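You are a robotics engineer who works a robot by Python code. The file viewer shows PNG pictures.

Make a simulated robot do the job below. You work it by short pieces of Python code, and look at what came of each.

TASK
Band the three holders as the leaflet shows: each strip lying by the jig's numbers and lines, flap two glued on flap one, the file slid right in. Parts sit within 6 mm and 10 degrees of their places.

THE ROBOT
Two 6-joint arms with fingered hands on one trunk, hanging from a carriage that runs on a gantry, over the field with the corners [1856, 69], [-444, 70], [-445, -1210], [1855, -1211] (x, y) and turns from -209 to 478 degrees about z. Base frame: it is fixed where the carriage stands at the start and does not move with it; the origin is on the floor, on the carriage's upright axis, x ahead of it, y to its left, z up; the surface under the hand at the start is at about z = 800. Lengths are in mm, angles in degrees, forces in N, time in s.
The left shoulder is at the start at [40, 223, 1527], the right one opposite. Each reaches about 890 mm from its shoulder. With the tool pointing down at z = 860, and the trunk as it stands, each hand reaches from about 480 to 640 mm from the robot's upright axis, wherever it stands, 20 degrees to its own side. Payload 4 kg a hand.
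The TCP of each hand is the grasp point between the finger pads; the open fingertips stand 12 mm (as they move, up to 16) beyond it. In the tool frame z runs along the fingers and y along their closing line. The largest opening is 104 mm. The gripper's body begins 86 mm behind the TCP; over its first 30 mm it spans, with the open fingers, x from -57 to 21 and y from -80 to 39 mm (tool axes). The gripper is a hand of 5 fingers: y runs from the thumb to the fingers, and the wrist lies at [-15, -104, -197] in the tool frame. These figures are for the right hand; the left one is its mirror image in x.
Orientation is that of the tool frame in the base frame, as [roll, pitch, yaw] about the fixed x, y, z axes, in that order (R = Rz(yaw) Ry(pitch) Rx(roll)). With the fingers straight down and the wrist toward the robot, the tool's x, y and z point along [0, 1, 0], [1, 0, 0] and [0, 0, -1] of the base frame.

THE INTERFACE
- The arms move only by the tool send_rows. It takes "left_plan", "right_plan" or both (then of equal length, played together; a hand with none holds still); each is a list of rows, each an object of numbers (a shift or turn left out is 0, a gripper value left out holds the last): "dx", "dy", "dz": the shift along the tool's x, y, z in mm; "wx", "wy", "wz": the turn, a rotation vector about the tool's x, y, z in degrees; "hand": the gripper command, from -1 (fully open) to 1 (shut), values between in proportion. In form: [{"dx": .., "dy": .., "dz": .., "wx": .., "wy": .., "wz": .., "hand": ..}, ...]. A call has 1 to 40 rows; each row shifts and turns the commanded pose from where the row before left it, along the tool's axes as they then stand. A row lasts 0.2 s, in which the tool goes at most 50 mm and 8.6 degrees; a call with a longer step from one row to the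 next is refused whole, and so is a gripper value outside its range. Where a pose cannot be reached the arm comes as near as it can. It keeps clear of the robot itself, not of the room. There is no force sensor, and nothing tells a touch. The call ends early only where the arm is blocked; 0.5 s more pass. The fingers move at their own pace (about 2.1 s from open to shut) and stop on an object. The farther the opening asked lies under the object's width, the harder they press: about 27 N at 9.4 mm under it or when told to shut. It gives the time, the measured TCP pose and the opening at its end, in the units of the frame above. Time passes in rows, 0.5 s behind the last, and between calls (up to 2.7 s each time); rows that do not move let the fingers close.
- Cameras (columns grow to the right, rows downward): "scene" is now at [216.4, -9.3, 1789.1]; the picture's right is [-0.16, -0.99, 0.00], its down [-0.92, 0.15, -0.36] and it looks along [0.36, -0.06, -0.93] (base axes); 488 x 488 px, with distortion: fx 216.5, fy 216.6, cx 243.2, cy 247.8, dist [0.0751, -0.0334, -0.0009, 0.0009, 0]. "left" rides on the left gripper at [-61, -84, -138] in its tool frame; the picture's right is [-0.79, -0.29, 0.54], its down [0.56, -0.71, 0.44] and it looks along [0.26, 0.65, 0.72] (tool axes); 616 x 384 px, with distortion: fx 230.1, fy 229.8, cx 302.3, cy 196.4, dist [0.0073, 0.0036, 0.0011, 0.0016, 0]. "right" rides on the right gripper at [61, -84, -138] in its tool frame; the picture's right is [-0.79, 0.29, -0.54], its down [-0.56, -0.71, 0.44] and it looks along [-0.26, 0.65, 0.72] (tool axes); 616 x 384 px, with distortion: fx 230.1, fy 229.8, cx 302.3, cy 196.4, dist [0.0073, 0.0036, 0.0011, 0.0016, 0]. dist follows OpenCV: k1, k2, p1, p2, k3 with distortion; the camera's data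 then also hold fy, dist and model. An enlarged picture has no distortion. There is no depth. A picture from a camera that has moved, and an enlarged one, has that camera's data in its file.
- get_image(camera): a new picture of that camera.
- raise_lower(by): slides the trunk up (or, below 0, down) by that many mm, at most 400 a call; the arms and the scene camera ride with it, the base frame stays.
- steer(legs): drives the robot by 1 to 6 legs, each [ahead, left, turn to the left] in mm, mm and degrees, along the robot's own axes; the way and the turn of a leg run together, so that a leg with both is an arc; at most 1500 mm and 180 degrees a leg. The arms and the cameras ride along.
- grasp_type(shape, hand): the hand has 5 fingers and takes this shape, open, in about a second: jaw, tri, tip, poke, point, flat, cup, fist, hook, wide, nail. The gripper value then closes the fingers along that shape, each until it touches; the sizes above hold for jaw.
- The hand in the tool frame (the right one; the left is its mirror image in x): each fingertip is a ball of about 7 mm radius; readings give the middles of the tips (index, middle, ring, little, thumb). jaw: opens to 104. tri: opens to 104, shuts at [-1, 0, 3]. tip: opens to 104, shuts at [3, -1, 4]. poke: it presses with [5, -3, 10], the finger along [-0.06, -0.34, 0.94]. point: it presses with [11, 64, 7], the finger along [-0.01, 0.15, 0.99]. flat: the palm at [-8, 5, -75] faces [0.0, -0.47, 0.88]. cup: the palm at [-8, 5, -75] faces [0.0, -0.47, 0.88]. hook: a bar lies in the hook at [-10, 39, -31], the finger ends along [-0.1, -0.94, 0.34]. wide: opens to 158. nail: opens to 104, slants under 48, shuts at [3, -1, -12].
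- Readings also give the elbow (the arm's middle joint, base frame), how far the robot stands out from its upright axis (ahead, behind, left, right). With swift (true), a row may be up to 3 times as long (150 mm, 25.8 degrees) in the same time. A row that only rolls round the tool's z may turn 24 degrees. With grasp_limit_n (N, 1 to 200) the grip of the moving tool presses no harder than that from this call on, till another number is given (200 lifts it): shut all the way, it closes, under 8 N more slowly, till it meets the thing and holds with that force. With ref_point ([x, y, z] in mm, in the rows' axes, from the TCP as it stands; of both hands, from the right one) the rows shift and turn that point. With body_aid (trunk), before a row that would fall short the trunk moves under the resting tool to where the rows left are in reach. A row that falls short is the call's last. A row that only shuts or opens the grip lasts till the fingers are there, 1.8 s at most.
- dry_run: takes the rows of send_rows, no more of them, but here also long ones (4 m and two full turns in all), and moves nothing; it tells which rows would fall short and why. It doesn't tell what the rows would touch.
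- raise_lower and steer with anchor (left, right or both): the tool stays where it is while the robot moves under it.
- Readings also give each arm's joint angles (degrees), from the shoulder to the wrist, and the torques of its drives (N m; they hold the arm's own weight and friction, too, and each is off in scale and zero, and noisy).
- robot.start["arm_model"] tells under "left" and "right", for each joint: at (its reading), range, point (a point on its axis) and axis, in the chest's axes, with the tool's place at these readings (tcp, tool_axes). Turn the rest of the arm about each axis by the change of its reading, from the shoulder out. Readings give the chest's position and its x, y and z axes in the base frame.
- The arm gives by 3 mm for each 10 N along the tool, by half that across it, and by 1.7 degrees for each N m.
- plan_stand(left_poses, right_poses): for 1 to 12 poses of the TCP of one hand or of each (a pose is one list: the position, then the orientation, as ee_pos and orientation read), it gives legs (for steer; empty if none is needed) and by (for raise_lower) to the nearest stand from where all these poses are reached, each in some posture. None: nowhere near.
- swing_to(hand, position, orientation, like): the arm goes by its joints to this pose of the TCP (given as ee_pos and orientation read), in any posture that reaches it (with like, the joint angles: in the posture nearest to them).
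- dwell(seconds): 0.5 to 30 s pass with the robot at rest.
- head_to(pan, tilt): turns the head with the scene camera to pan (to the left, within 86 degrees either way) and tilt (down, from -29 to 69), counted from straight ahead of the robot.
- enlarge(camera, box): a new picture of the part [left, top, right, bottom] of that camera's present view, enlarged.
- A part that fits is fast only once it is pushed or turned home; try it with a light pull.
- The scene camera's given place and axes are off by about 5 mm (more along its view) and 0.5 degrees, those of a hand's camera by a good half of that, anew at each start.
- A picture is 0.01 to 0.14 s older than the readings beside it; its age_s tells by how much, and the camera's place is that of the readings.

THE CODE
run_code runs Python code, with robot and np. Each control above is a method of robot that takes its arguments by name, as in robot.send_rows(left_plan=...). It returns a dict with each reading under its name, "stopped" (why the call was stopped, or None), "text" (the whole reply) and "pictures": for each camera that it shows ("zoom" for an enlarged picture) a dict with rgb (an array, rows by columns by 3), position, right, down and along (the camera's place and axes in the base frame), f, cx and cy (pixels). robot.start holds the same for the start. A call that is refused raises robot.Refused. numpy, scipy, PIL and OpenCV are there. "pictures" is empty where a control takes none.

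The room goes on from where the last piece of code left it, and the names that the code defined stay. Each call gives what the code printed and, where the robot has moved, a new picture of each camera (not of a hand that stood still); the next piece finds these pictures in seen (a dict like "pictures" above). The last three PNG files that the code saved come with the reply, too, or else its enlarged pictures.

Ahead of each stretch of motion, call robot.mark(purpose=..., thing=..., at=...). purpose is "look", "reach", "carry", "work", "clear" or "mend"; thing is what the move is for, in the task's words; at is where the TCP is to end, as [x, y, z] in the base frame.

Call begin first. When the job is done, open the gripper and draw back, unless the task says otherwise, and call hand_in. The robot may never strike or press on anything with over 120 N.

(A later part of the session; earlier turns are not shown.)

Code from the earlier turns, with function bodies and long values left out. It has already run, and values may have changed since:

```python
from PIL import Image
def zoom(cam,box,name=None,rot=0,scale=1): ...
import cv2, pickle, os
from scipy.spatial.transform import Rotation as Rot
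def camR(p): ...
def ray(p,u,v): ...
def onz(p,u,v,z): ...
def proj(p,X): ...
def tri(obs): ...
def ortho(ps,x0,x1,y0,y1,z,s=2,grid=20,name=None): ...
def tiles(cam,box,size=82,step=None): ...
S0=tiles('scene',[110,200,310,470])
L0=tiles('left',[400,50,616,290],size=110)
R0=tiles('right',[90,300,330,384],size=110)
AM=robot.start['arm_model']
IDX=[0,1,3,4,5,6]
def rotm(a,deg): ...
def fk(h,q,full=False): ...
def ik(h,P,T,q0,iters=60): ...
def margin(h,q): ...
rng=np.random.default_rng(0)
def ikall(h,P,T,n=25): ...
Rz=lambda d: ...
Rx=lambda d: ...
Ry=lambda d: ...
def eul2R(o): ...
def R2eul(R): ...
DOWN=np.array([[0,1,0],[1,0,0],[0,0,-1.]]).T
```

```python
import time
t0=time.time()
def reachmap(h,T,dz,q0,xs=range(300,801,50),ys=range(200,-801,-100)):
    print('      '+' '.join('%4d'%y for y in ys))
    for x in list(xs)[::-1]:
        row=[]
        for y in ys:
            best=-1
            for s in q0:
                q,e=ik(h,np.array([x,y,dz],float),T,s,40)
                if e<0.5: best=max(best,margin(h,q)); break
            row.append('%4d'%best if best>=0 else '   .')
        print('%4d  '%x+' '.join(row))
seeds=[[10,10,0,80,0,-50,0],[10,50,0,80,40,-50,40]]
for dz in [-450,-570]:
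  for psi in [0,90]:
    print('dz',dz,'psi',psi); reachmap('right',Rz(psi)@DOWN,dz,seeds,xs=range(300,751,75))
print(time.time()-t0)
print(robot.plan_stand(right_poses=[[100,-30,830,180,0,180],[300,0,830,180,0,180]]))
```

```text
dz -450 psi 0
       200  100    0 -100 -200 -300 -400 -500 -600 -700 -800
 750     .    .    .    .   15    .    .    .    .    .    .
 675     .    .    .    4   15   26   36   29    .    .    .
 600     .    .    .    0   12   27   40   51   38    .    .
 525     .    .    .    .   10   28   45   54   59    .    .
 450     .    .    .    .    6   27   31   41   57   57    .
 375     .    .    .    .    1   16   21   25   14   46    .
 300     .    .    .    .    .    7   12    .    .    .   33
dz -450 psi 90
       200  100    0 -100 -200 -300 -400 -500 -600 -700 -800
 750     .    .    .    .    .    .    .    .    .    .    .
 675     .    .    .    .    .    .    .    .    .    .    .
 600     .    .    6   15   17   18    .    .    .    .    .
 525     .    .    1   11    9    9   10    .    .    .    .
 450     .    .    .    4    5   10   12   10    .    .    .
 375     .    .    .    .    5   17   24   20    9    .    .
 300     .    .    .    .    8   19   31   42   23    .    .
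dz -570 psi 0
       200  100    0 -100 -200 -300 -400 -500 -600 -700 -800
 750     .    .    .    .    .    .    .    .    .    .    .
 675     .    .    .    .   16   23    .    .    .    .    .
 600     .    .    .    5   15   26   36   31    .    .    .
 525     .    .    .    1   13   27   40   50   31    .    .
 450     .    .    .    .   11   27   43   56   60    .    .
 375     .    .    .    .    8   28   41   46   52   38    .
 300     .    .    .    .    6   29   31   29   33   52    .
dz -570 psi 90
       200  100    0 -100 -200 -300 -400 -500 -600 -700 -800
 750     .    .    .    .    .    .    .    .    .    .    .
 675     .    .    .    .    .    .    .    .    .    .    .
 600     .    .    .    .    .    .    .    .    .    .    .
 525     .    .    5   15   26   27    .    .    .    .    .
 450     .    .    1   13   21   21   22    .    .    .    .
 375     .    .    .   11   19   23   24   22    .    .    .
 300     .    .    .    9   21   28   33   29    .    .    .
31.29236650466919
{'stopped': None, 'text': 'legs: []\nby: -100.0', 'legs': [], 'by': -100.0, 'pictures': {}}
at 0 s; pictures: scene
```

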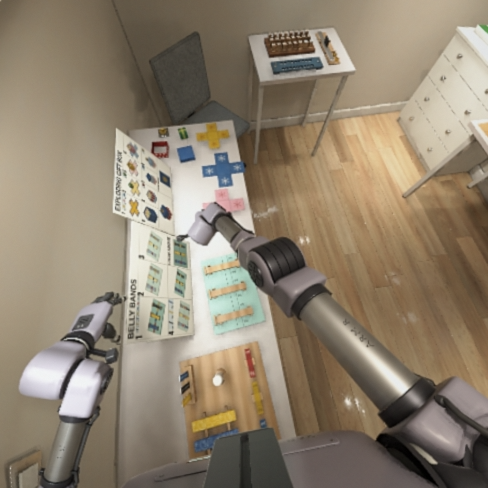

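```python
def _K(a):
    a=np.array(a,float); a=a/np.linalg.norm(a); K=np.array([[0,-a[2],a[1]],[a[2],0,-a[0]],[-a[1],a[0],0]]); return K,K@K,a
KK={h:{i:_K(AM[h]['axis'][i]) for i in IDX} for h in AM}
def fkb(h,Q):
    m=AM[h]; n=len(Q); R=np.tile(np.eye(3),(n,1,1)); t=np.zeros((n,3)); pts=[];axs=[]
    for i in IDX:
        K,K2,a=KK[h][i]; p=np.array(m['point'][i]); Rp=R@p; pts.append(Rp+t); axs.append(R@a)
        th=np.radians(Q[:,i]-m['at'][i])[:,None,None]
        R=R@(np.eye(3)+np.sin(th)*K+(1-np.cos(th))*K2); t=t+Rp-R@p
    return R@np.array(m['tcp'])+t, R@np.array(m['tool_axes']).T, np.stack(pts,1), np.stack(axs,1)
def ikb(h,P,T,Q0,iters=35):
    rg=np.array(AM[h]['range']); Q=np.array(Q0,float).copy()
    if Q.ndim==1: Q=np.tile(Q,(len(P),1))
    for it in range(iters+1):
        p,R,pts,axs=fkb(h,Q)
        e=np.concatenate([P-p,200*Rot.from_matrix(T@R.transpose(0,2,1)).as_rotvec()],1); en=np.linalg.norm(e,axis=1)
        if it==iters or en.max()<0.05: break
        Jt=np.concatenate([np.cross(axs,p[:,None]-pts),200*axs],2)
        J=Jt.transpose(0,2,1)
        lam=(10+np.minimum(en**2*0.05,2000))[:,None,None]
        dq=np.degrees((Jt@np.linalg.solve(J@Jt+lam*np.eye(6),e[...,None]))[...,0])
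        dq*=np.minimum(1,20/np.maximum(np.abs(dq).max(1),1e-9))[:,None]
        Q[:,IDX]+=dq; Q=np.clip(Q,rg[:,0],rg[:,1])
    mg=np.minimum(Q-rg[:,0],rg[:,1]-Q)[:,IDX].min(1)
    return Q,en,mg
def evalstands(h,poses,stands,seed=[10,20,0,80,10,-50,10]):
    P=[];T=[]
    for (x,y,hd,z) in stands:
        Rc=Rz(hd)
        for p,R in poses: P.append(Rc.T@(np.array(p,float)-[x,y,z])); T.append(Rc.T@R)
    Q,en,mg=ikb(h,np.array(P),np.array(T),seed)
    sc=np.where(en<0.5,mg,-en).reshape(len(stands),len(poses))
    return sc,Q.reshape(len(stands),len(poses),7)
def TD(yaw): return Rz(90+yaw)@DOWN   # fingers down, tool y along base +y turned by yaw
strip_poses=[((-130,-40,815),TD(3)),((104,-25,815),TD(3)),((293,-5,815),TD(5)),((516,14,815),TD(5)),((516,14,900),TD(5)),((-130,-40,900),TD(3))]
hold_poses=[((-175,135,820),TD(93)),((-58,138,820),TD(93)),((290,40,820),TD(95)),((513,60,820),TD(95)),((-175,135,900),TD(93)),((513,60,900),TD(95))]
import itertools
stands=[s for s in itertools.product(range(-300,301,75),range(-650,-349,75),range(90,166,15),[1300,1380])]
t0=time.time()
sc,Q=evalstands('right',strip_poses+hold_poses,stands); print(time.time()-t0,len(stands))
for nm,sl in [('all',slice(0,12)),('strip',slice(0,6)),('hold',slice(6,12))]:
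    m=sc[:,sl].min(1); print(nm)
    for i in np.argsort(-m)[:6]: print(stands[i],np.round(sc[i]))
```

```text
4.478170156478882 540
all
(0, -575, 120, 1300) [ -9.  33.  29. -17. -66. -54. -29.  20.  35. -62.  -1. -59.]
(75, -575, 120, 1380) [ -4.  21.  49.  36. -19. -64. -78. -48.  36. -67. -53. -45.]
(150, -575, 135, 1380) [  7.  26.  35. -51. -90.   4. -70. -29.  54. -39. -39.  30.]
(150, -650, 135, 1300) [ 12.  35.  36. -36. -93.  10. -85. -52.  46. -54. -65. -26.]
(0, -650, 120, 1300) [  8.  38.  49.  46. -27.   5. -72. -55.  -7. -97. -56. -90.]
(75, -650, 120, 1300) [  3.  26.  47.  41. -68.  -3. -97. -62.  27. -77. -73. -66.]
strip
(0, -650, 120, 1380) [  10.   35.   57.   31.   44.    7. -102.  -78.  -54. -127.  -72.  -97.]
(75, -650, 120, 1380) [   6.   26.   51.   58.   40.    3. -126.  -93.  -35. -104.  -97.  -77.]
(-75, -650, 120, 1300) [  14.   43.   39.  -10.   34.   13.  -60.  -53.  -49. -133.  -43. -107.]
(-75, -575, 120, 1380) [  10.   44.   35.   -2.  -13.    6.  -40.  -32.  -24. -125.   -7. -101.]
(0, -575, 120, 1380) [  4.  31.  41.  38. -22. -12. -59. -37.  34. -98. -29. -62.]
(0, -650, 120, 1300) [  8.  38.  49.  46. -27.   5. -72. -55.  -7. -97. -56. -90.]
hold
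(75, -425, 120, 1380) [-174.    4.   26.  -43. -252. -271.   12.   22.   43.   45.   11.    8.]
(0, -425, 105, 1300) [-354.   -9.   21.  -30.  -83. -388.    3.   13.   33.   19.    0.   22.]
(75, -500, 120, 1300) [-162.   10.   24. -111. -128. -232.   -2.   26.   46.   35.   15.   11.]
(-75, -350, 105, 1300) [-391.   10.  -51. -114. -118. -254.    3.   15.   34.   20.   -8.   29.]
(0, -425, 135, 1380) [ -32.   23.  -47. -455. -475. -105.   34.   48.    6.  -21.   34.   14.]
(0, -500, 135, 1300) [   2.   18. -149. -403. -419.  -31.   37.   41.  -31.  -23.   27.  -18.]
at 0 s; pictures: none, as the robot has not moved
```

```python
robot.mark(purpose='look',thing='way to the stand before the jig',at=[625.7,77.3,981.7])
st=robot.head_to(pan=-86,tilt=60)
print(st['text'][:300])
print(st['pictures'].keys())
```

```text
clock: 1.9
left_ee_pos: [310.3, 327.1, 1117.4]
left_orientation: [180.0, 0.0, 90.1]
left_opening: 103.7
left_shape: jaw
left_fingertips: [[-10.4, 57.8, 3.1], [10.4, 59.0, 4.5], [31.6, 58.7, -0.5], [53.8, 54.8, -18.2], [-0.1, -59.1, 2.1]]
left_joint angles: [-34.3, 29.8, 0.0, 141.0, 9.9, -67.7, 24.7]
dict_keys([])
at 2 s; pictures: scene
```

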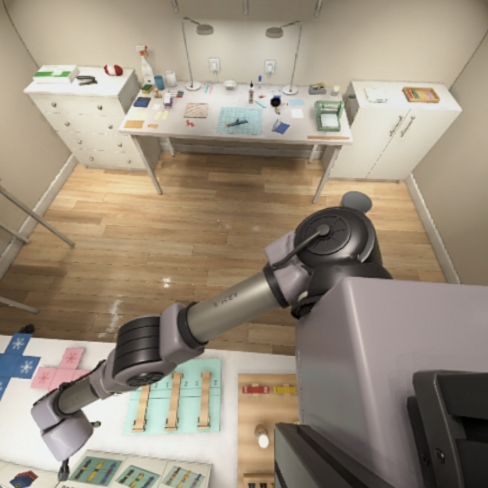

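```python
p=seen['scene']; print({a:b for a,b in p.items() if a!='rgb'})
print(onz(p,235,140,750),onz(p,355,200,300),onz(p,420,180,0),onz(p,480,270,0))
S1=tiles('scene',[100,345,310,488])
ortho(S1,-50,600,-180,300,805,s=2,grid=20,name='a.png');
zoom('scene',[225,405,308,488],'b.png',rot=180,scale=2);
zoom('scene',[225,360,308,443],'c.png',rot=180,scale=2);
```

```text
{'position': array([ 164.7,  -68.4, 1798.8]), 'right': array([-1.  , -0.07,  0.  ]), 'down': array([-0.06,  0.86, -0.5 ]), 'along': array([ 0.03, -0.5 , -0.87]), 'f': 216.5, 'cx': 243.2, 'cy': 247.8, 'fy': 216.6, 'dist': array([ 0.08, -0.03, -0.  ,  0.  ,  0.  ]), 'model': 'radial', 'age_s': 0.103}
[  336.08 -1621.85   750.  ] [ -738.87 -1494.88   300.  ] [-1674.9  -2115.66     0.  ] [-1831.24 -1024.45     0.  ]
at 2 s; pictures: a.png, b.png, c.png
```

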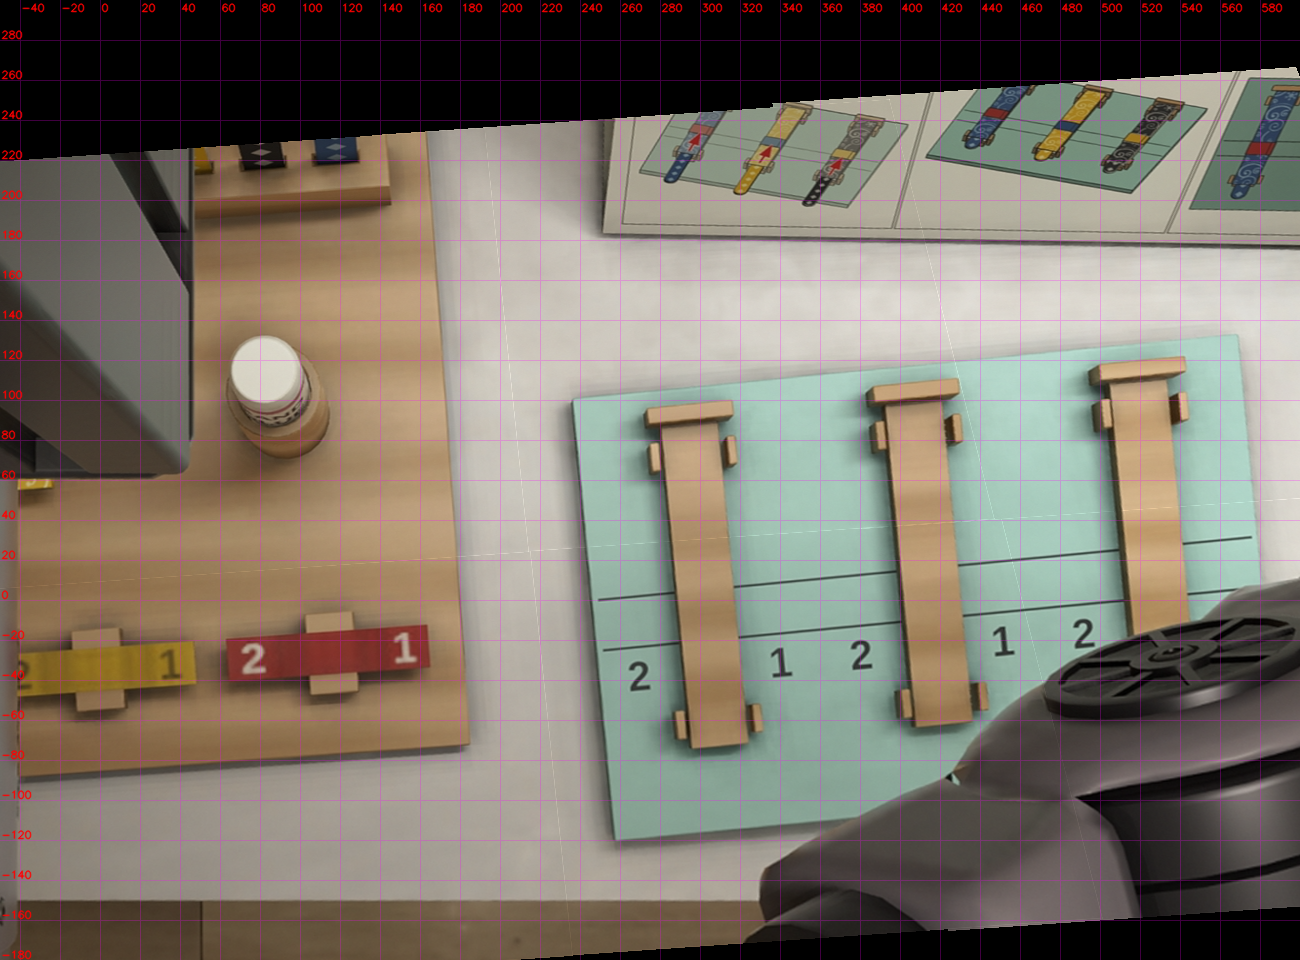

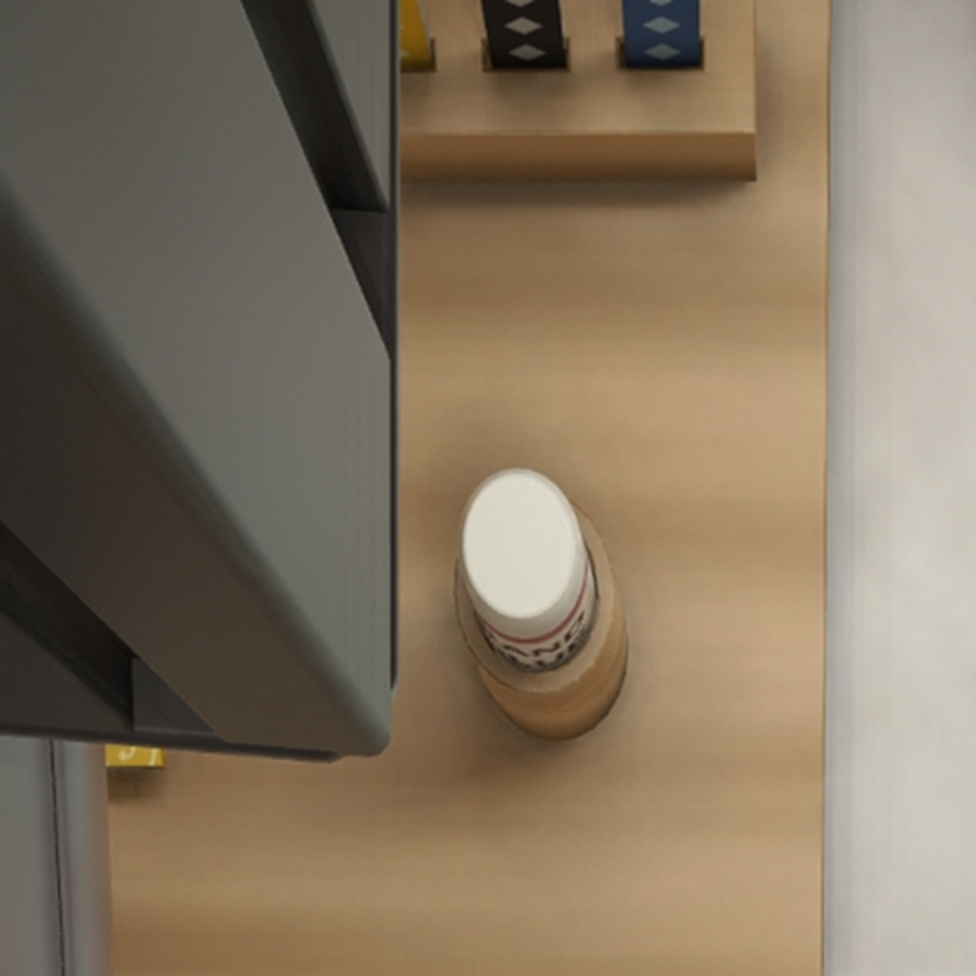

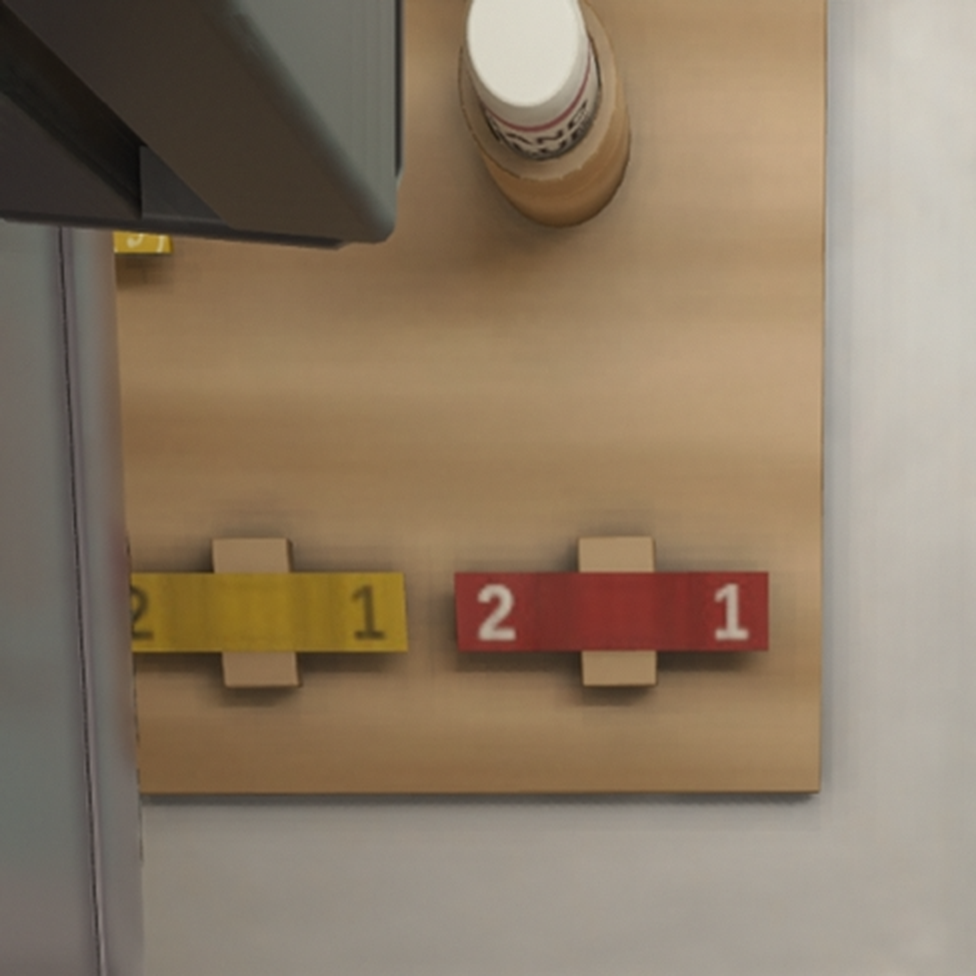

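```python
def leg_to(cur,goal):
    d=Rz(cur[2]).T[:2,:2]@(np.array(goal[:2],float)-np.array(cur[:2],float)); th=np.radians(goal[2]-cur[2])
    if abs(th)<1e-4: v=d
    else: v=np.linalg.solve(np.array([[np.sin(th),-(1-np.cos(th))],[1-np.cos(th),np.sin(th)]])/th,d)
    return [float(v[0]),float(v[1]),float(goal[2]-cur[2])]
legs=[[0,-300,0],leg_to((-3,-300,0),(25,-650,120))]; print(legs)
robot.mark(purpose='reach',thing='strips',at=[-354,-147,982])
st=robot.steer(legs=legs)
print(st['stopped'],st['robot x, y, heading'],st['right_ee_pos'],st['left_ee_pos'])
st=robot.head_to(pan=-30,tilt=62)
print(st['text'])
```

```text
[[0, -300, 0], [-349.59034885262315, -240.93145726083017, 120.0]]
None [14.5, -673.6, 117.7] [-340.4, -152.6, 981.4] [-414.6, -546.9, 1117.1]
clock: 10.7
left_ee_pos: [-414.7, -547.1, 1117.1]
left_orientation: [180.0, 0.1, -152.3]
left_opening: 104.2
left_shape: jaw
left_fingertips: [[-10.4, 57.8, 3.1], [10.4, 59.0, 4.5], [31.6, 58.7, -0.5], [53.8, 54.8, -18.2], [-0.1, -59.1, 2.1]]
left_joint angles: [-34.3, 29.8, 0.0, 141.0, 9.9, -67.7, 24.7]
left_joint torques: [0.05, 5.49, -0.12, 7.2, -1.06, 0.67, -0.01]
left_elbow: [-285.6, -944.0, 1265.2]
right_ee_pos: [-340.4, -152.7, 981.4]
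right_orientation: [-180.0, -0.1, -152.4]
right_opening: 103.8
right_shape: jaw
right_fingertips: [[10.3, 57.8, 3.0], [-10.3, 60.3, 3.9], [-31.2, 59.3, -0.2], [-55.1, 55.3, -18.0], [-0.6, -58.8, 1.9]]
right_joint angles: [56.9, -21.6, 0.0, 2.3, 137.2, 30.7, -133.8]
right_joint torques: [17.07, -6.11, 0.39, 4.46, 0.36, -0.66, 0.16]
right_elbow: [-48.0, -336.3, 1378.4]
trunk travel left (down, up): [-780.0, 20.0]
robot x, y, heading: [14.6, -673.6, 117.7]
stands out: [700.0, 176.0, 467.0, 295.0]
chest position: [17.3, -670.8, 1527.1]
chest axes: [[-0.4629, 0.8864, 0.0], [-0.8864, -0.4629, 0.0], [0.0, 0.0, 1.0]]
head pan, tilt: [-29.9, 62.0]
at 11 s; pictures: scene, right, left
```

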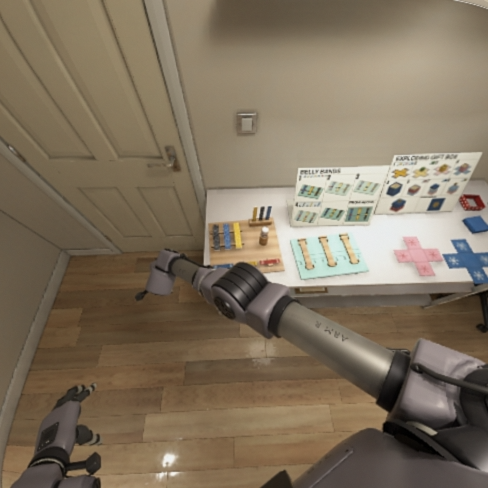

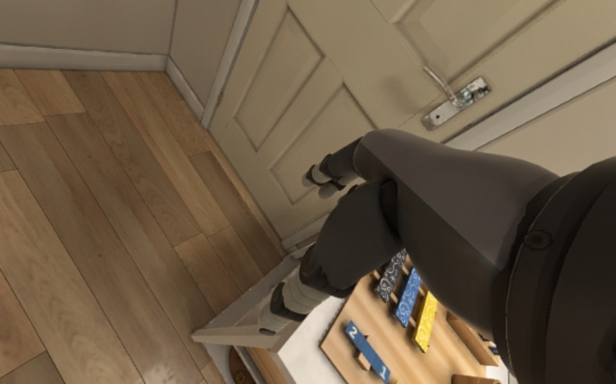

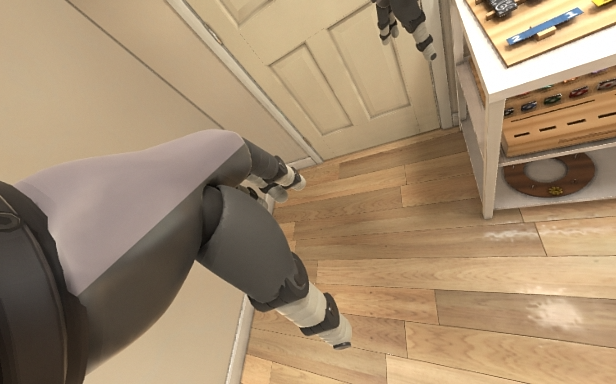

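```python
S2=tiles('scene',[195,160,390,290])
R2=tiles('right',[300,235,520,384],size=110)
L2=tiles('left',[450,0,616,80],size=110)
zoom('scene',[290,160,385,232],'a.png',scale=2.5);
zoom('scene',[205,198,287,280],'b.png',scale=2.5);
zoom('left',[470,0,600,70],'c.png',scale=2);
```

```text
at 11 s; pictures: a.png, b.png, c.png
```

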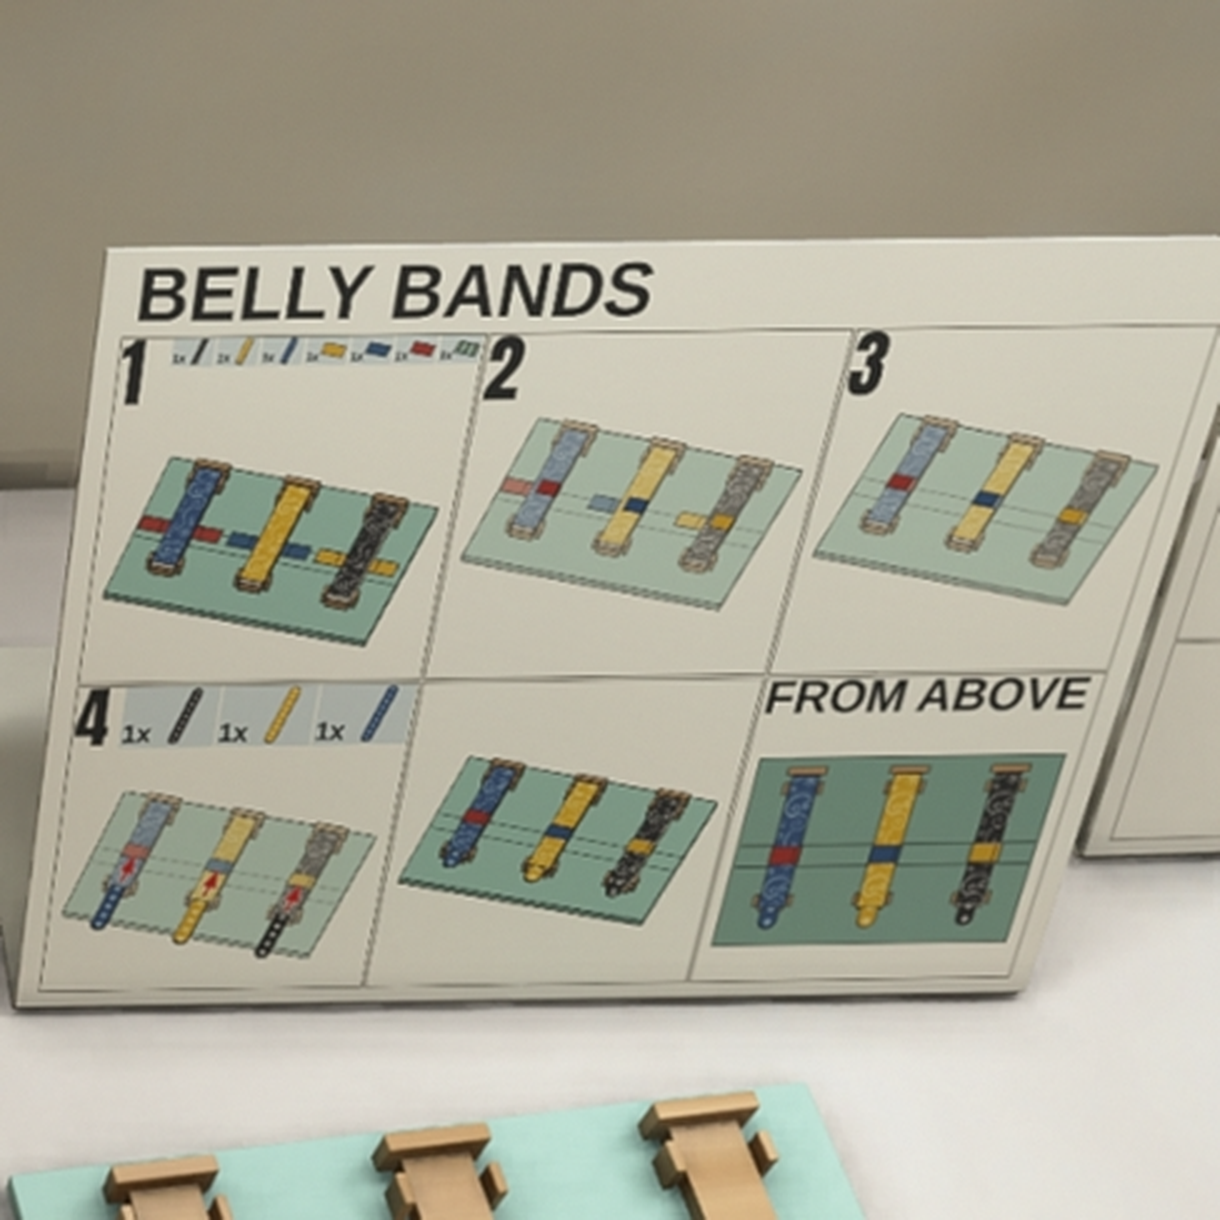

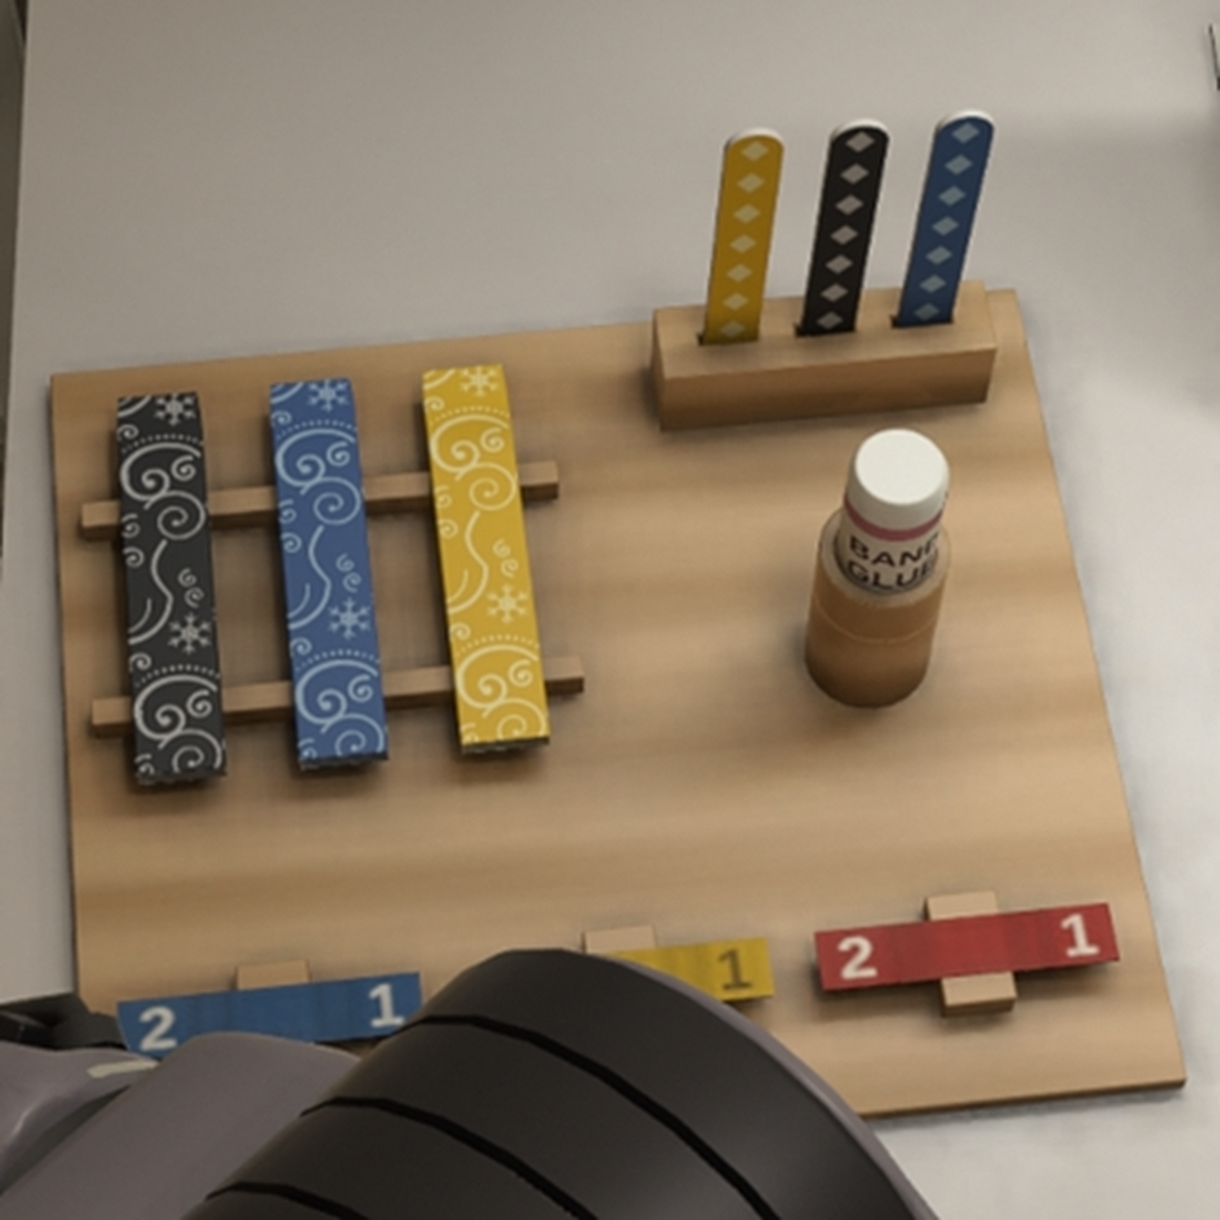

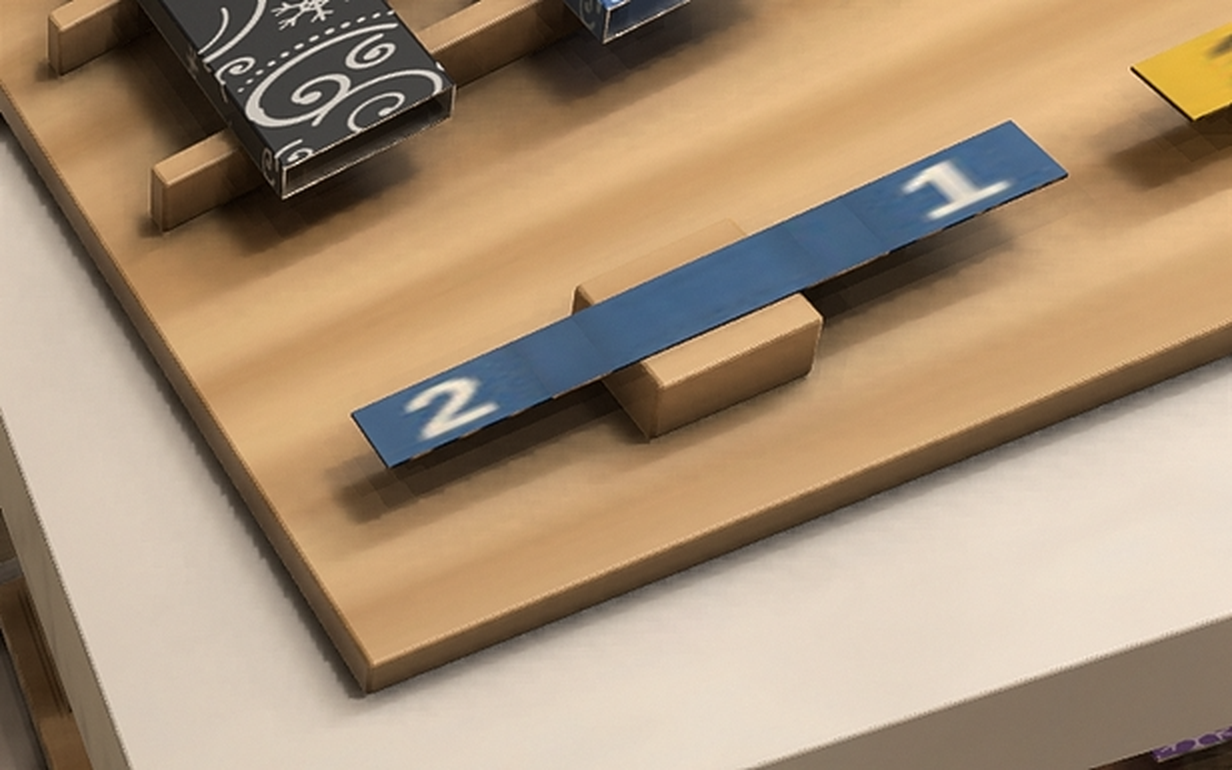

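```python
zoom('right',[310,290,430,384],'a.png',scale=2);
zoom('right',[350,240,470,360],'b.png',scale=2);
zoom('scene',[288,215,370,297],'c.png',scale=2.5);
```

```text
at 11 s; pictures: a.png, b.png, c.png
```

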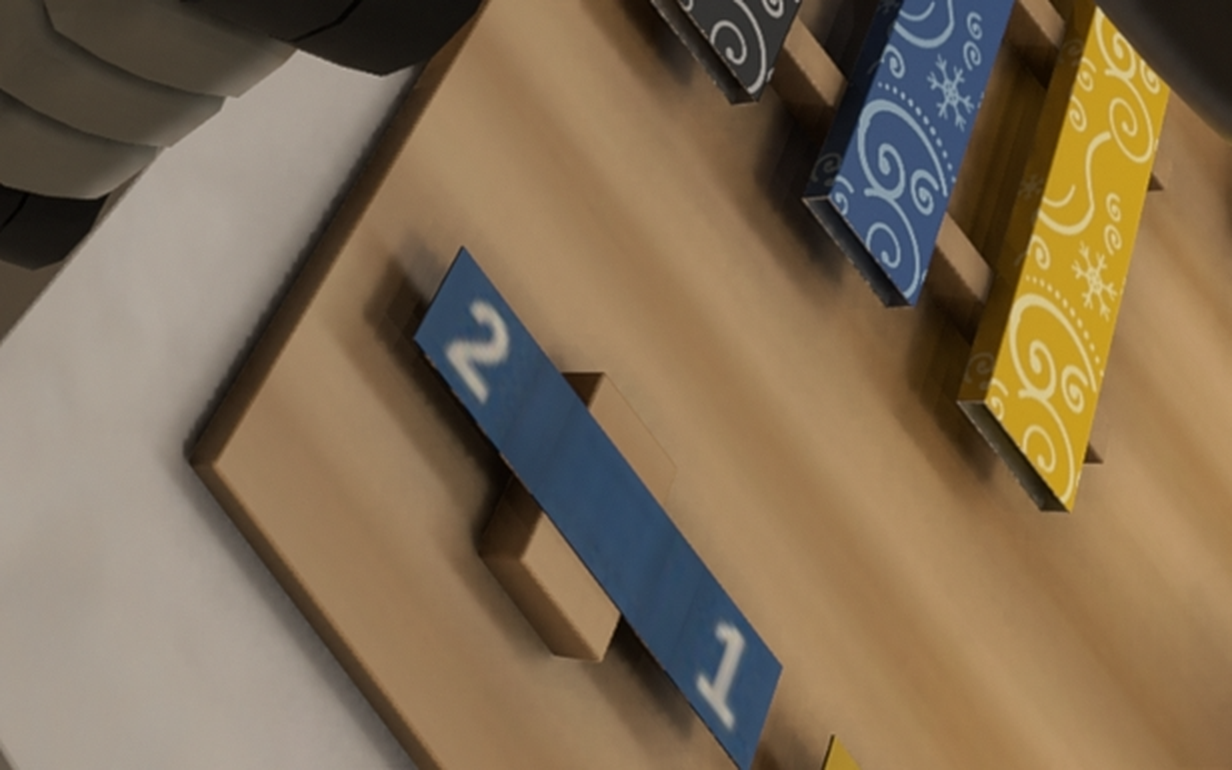

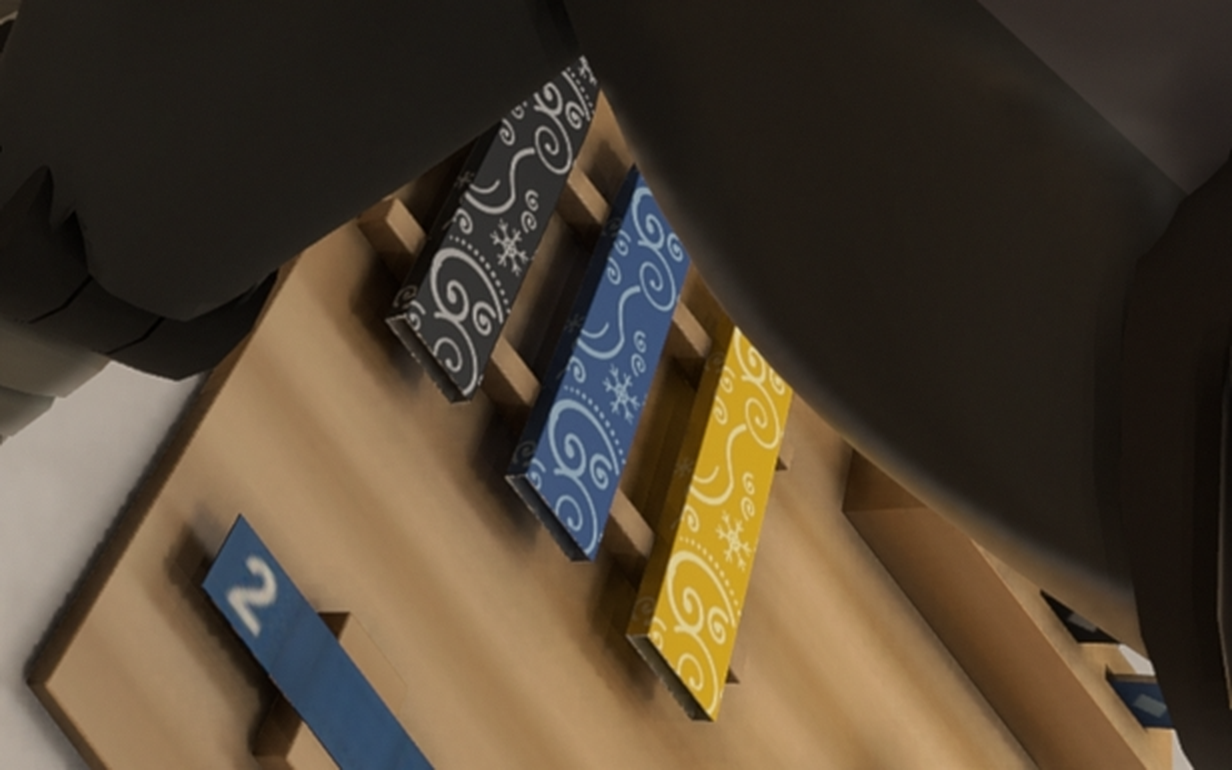

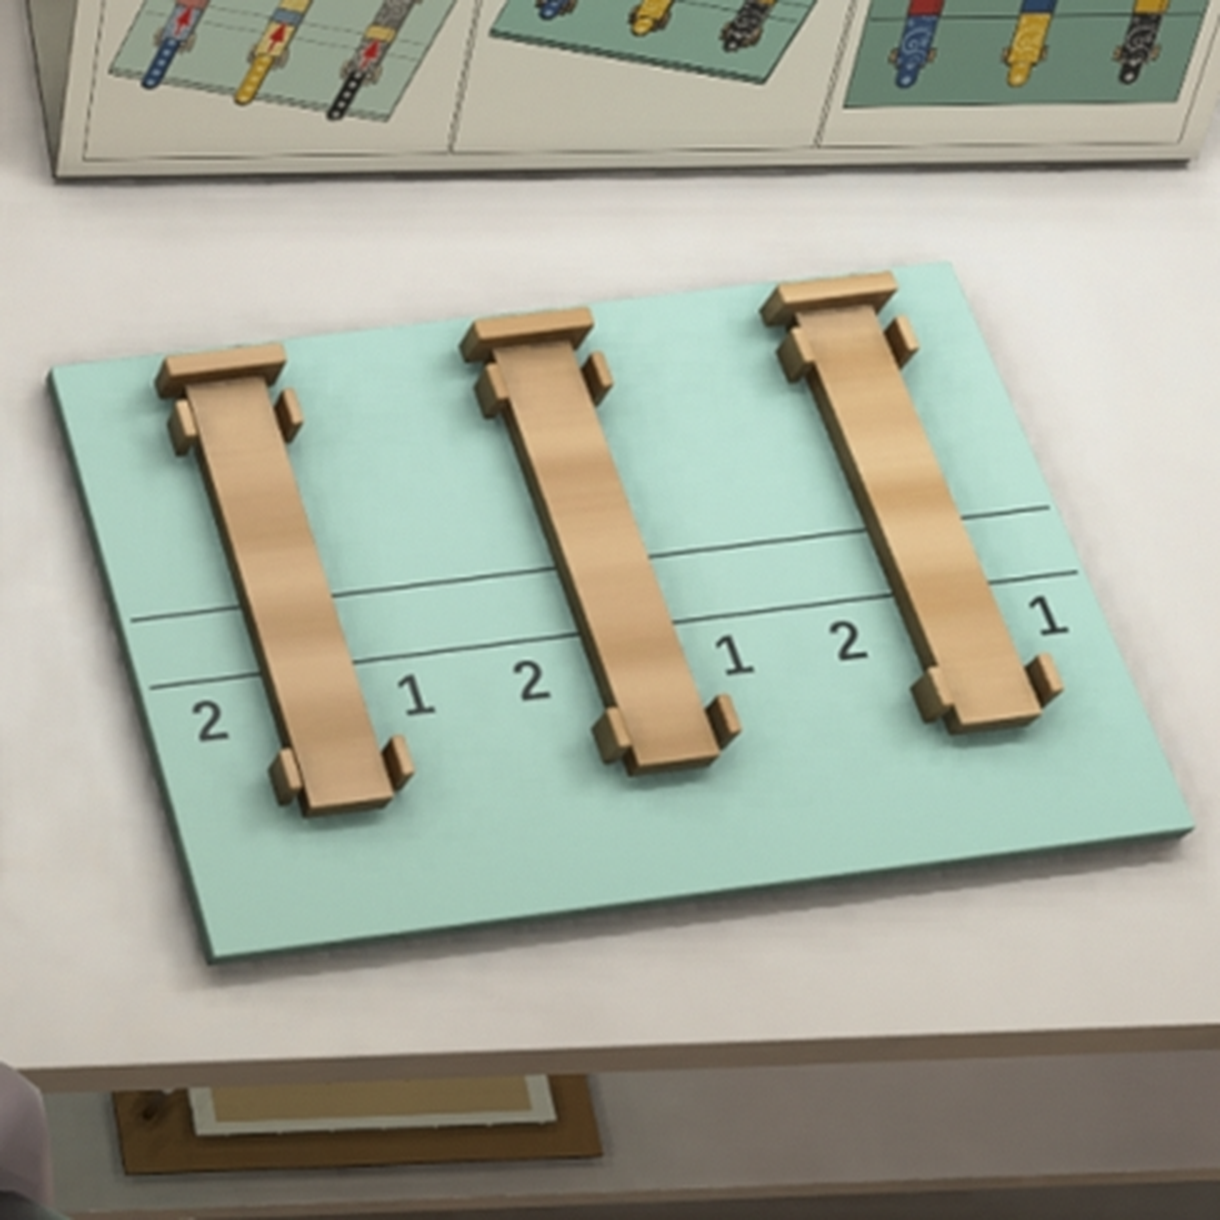

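```python
CAL={c:np.zeros(6) for c in ['scene','left','right']}
VIEWS={}
def addview(name,cam,tl): VIEWS[name]=dict(cam=cam,tiles=tl,d=np.zeros(6))
for n,c,t in [('S0','scene',S0),('S1','scene',S1),('S2','scene',S2),('L0','left',L0),('L2','left',L2),('R2','right',R2),('R0','right',R0)]: addview(n,c,t)
def _orth(R):
    u,s,vt=np.linalg.svd(R); return u@vt
def corr(p,cam,d=None):
    c=CAL[cam]+(0 if d is None else d); R=_orth(camR(p)); q=dict(p)
    R2_=R@Rot.from_rotvec(np.radians(c[3:])).as_matrix()
    q['position']=np.array(p['position'])+R@c[:3]; q['right'],q['down'],q['along']=R2_.T
    return q
def V(n): v=VIEWS[n]; return [corr(p,v['cam'],v['d']) for p in v['tiles']]
def patch(tl,X,h,s):
    # best single tile
    best=None
    for p in tl:
        if (np.array(X)-p['position'])@p['along']<=0: continue
        u,v=proj(p,X)[0]; H,W=p['rgb'].shape[:2]; m=min(u,v,W-u,H-v)
        if best is None or m>best[0]: best=(m,p)
    if best is None or best[0]<5: return None
    others=[p for p in tl if p is not best[1]]
    return ortho(others+[best[1]],X[0]-h,X[0]+h,X[1]-h,X[1]+h,X[2],s=s,grid=0)
def feat(im):
    g=cv2.cvtColor(im,cv2.COLOR_RGB2GRAY).astype(np.float32)
    return cv2.GaussianBlur(g,(0,0),1.5)-cv2.GaussianBlur(g,(0,0),10)
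def match(ref,X,name,h=10,search=22,s=4):
    a=patch(V(ref),X,h,s); b=patch(V(name),X,h+search,s)
    if a is None or b is None: return None,0
    r=cv2.matchTemplate(feat(b),feat(a),cv2.TM_CCOEFF_NORMED); _,mx,_,(u,v)=cv2.minMaxLoc(r)
    du=dv=0
    if 0<u<r.shape[1]-1: du=0.5*(r[v,u-1]-r[v,u+1])/(r[v,u-1]-2*r[v,u]+r[v,u+1])
    if 0<v<r.shape[0]-1: dv=0.5*(r[v-1,u]-r[v+1,u])/(r[v-1,u]-2*r[v,u]+r[v+1,u])
    return np.array([X[0]+(u+du)/s-search,X[1]-((v+dv)/s-search),X[2]]),mx
OBS={}; PTS={}
def addobs(pt,name,X):
    p=V(name)[0]; c=camR(p).T@(np.array(X,float)-p['position']); OBS[(pt,name)]=c[:2]/c[2]
    if pt not in PTS: PTS[pt]=np.array(X,float)
ortho(V('S2'),-240,600,-180,300,812,s=1.6,grid=20,name='a.png');
```

```text
at 11 s; pictures: a.png
```

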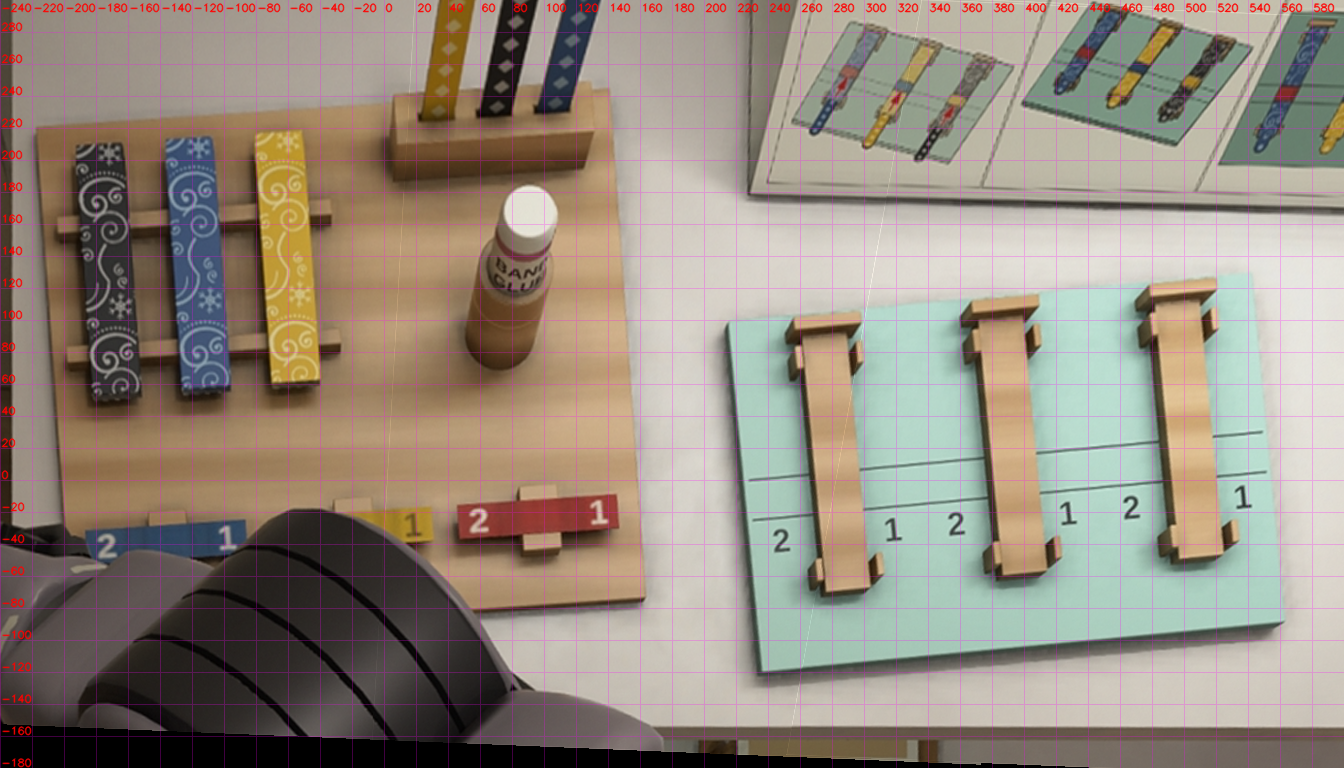

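```python
cands={'j2a':(248,-38),'j1a':(318,-31),'j2b':(358,-27),'j1b':(427,-21),'j2c':(467,-17),'j1c':(537,-11),
 'r2':(59,-25),'r1':(134,-20),'y1':(18,-28),'b1':(-98,-36),'b2':(-173,-41),
 'hy_s':(-53,116),'hy_c':(-60,85),'hy_t':(-67,207),'hb_s':(-109,113),'hb_c':(-116,80),'hb_t':(-123,203),'hk_s':(-165,108),'hk_c':(-172,77),'hk_t':(-178,199)}
rows=[]
for k,xy in cands.items():
    X=np.array([*xy,812.]); addobs(k,'S2',X); out=[]
    for n in ['S0','S1','L0','L2','R2']:
        Y,sc=match('S2',X,n,h=11,search=30)
        if Y is not None: out.append((n,np.round(Y[:2]-X[:2],1).tolist(),round(sc,2)))
    print(k,out)
```

```text
j2a [('S0', [11.7, 8.5], 0.99), ('S1', [20.5, -0.5], 0.99)]
j1a [('S0', [12.0, 8.7], 0.99), ('S1', [20.9, -0.3], 0.99)]
j2b [('S0', [12.5, 8.5], 0.99), ('S1', [21.4, -0.4], 0.99), ('L0', [8.3, -2.7], 0.79)]
j1b [('S0', [13.1, 8.9], 0.99), ('S1', [22.1, -0.2], 0.99), ('L0', [8.4, -2.7], 0.98)]
j2c [('S0', [13.3, 8.9], 0.99), ('S1', [22.6, -0.0], 0.93), ('L0', [8.6, -2.8], 0.98)]
j1c [('S0', [13.6, 8.6], 0.99), ('S1', [-26.6, 16.2], 0.52), ('L0', [8.8, -2.7], 0.98)]
r2 [('S0', [9.1, 4.5], 0.96), ('S1', [17.9, -4.2], 0.96)]
r1 [('S0', [9.3, 4.7], 0.93), ('S1', [18.2, -4.0], 0.93)]
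y1 [('S0', [9.1, 4.1], 0.88), ('S1', [17.9, -4.7], 0.89)]
b1 [('S0', [8.9, 4.1], 0.93), ('L2', [18.6, 6.6], 0.89), ('R2', [9.2, 5.8], 0.91)]
b2 [('S0', [-21.8, -4.7], 0.25), ('L2', [18.1, 6.4], 0.91), ('R2', [9.4, 5.5], 0.93)]
hy_s [('S0', [7.4, 1.6], 0.9), ('S1', [-30.0, 30.0], 0.45), ('R2', [15.2, 9.8], 0.84)]
hy_c [('S0', [7.3, 1.4], 0.84), ('S1', [17.7, 19.7], 0.29), ('R2', [15.2, 9.3], 0.84)]
hy_t [('S0', [7.9, 3.3], 0.79), ('R2', [-28.6, -19.5], 0.26)]
hb_s [('S0', [7.5, 1.4], 0.44), ('R2', [14.5, 9.7], 0.92)]
hb_c [('S0', [24.3, -27.4], 0.26), ('R2', [14.5, 9.2], 0.93)]
hb_t [('S0', [7.8, 2.3], 0.86), ('R2', [-2.8, -18.1], 0.25)]
hk_s [('S0', [-4.2, -13.1], 0.26), ('L2', [13.0, -22.0], 0.29), ('R2', [13.9, 9.6], 0.93)]
hk_c [('S0', [-17.0, 1.5], 0.26), ('L2', [21.6, 13.0], 0.94), ('R2', [13.9, 9.0], 0.94)]
hk_t [('S0', [-21.7, 29.3], 1.0), ('R2', [11.9, 9.3], 0.3)]
at 11 s; pictures: none, as the robot has not moved
```

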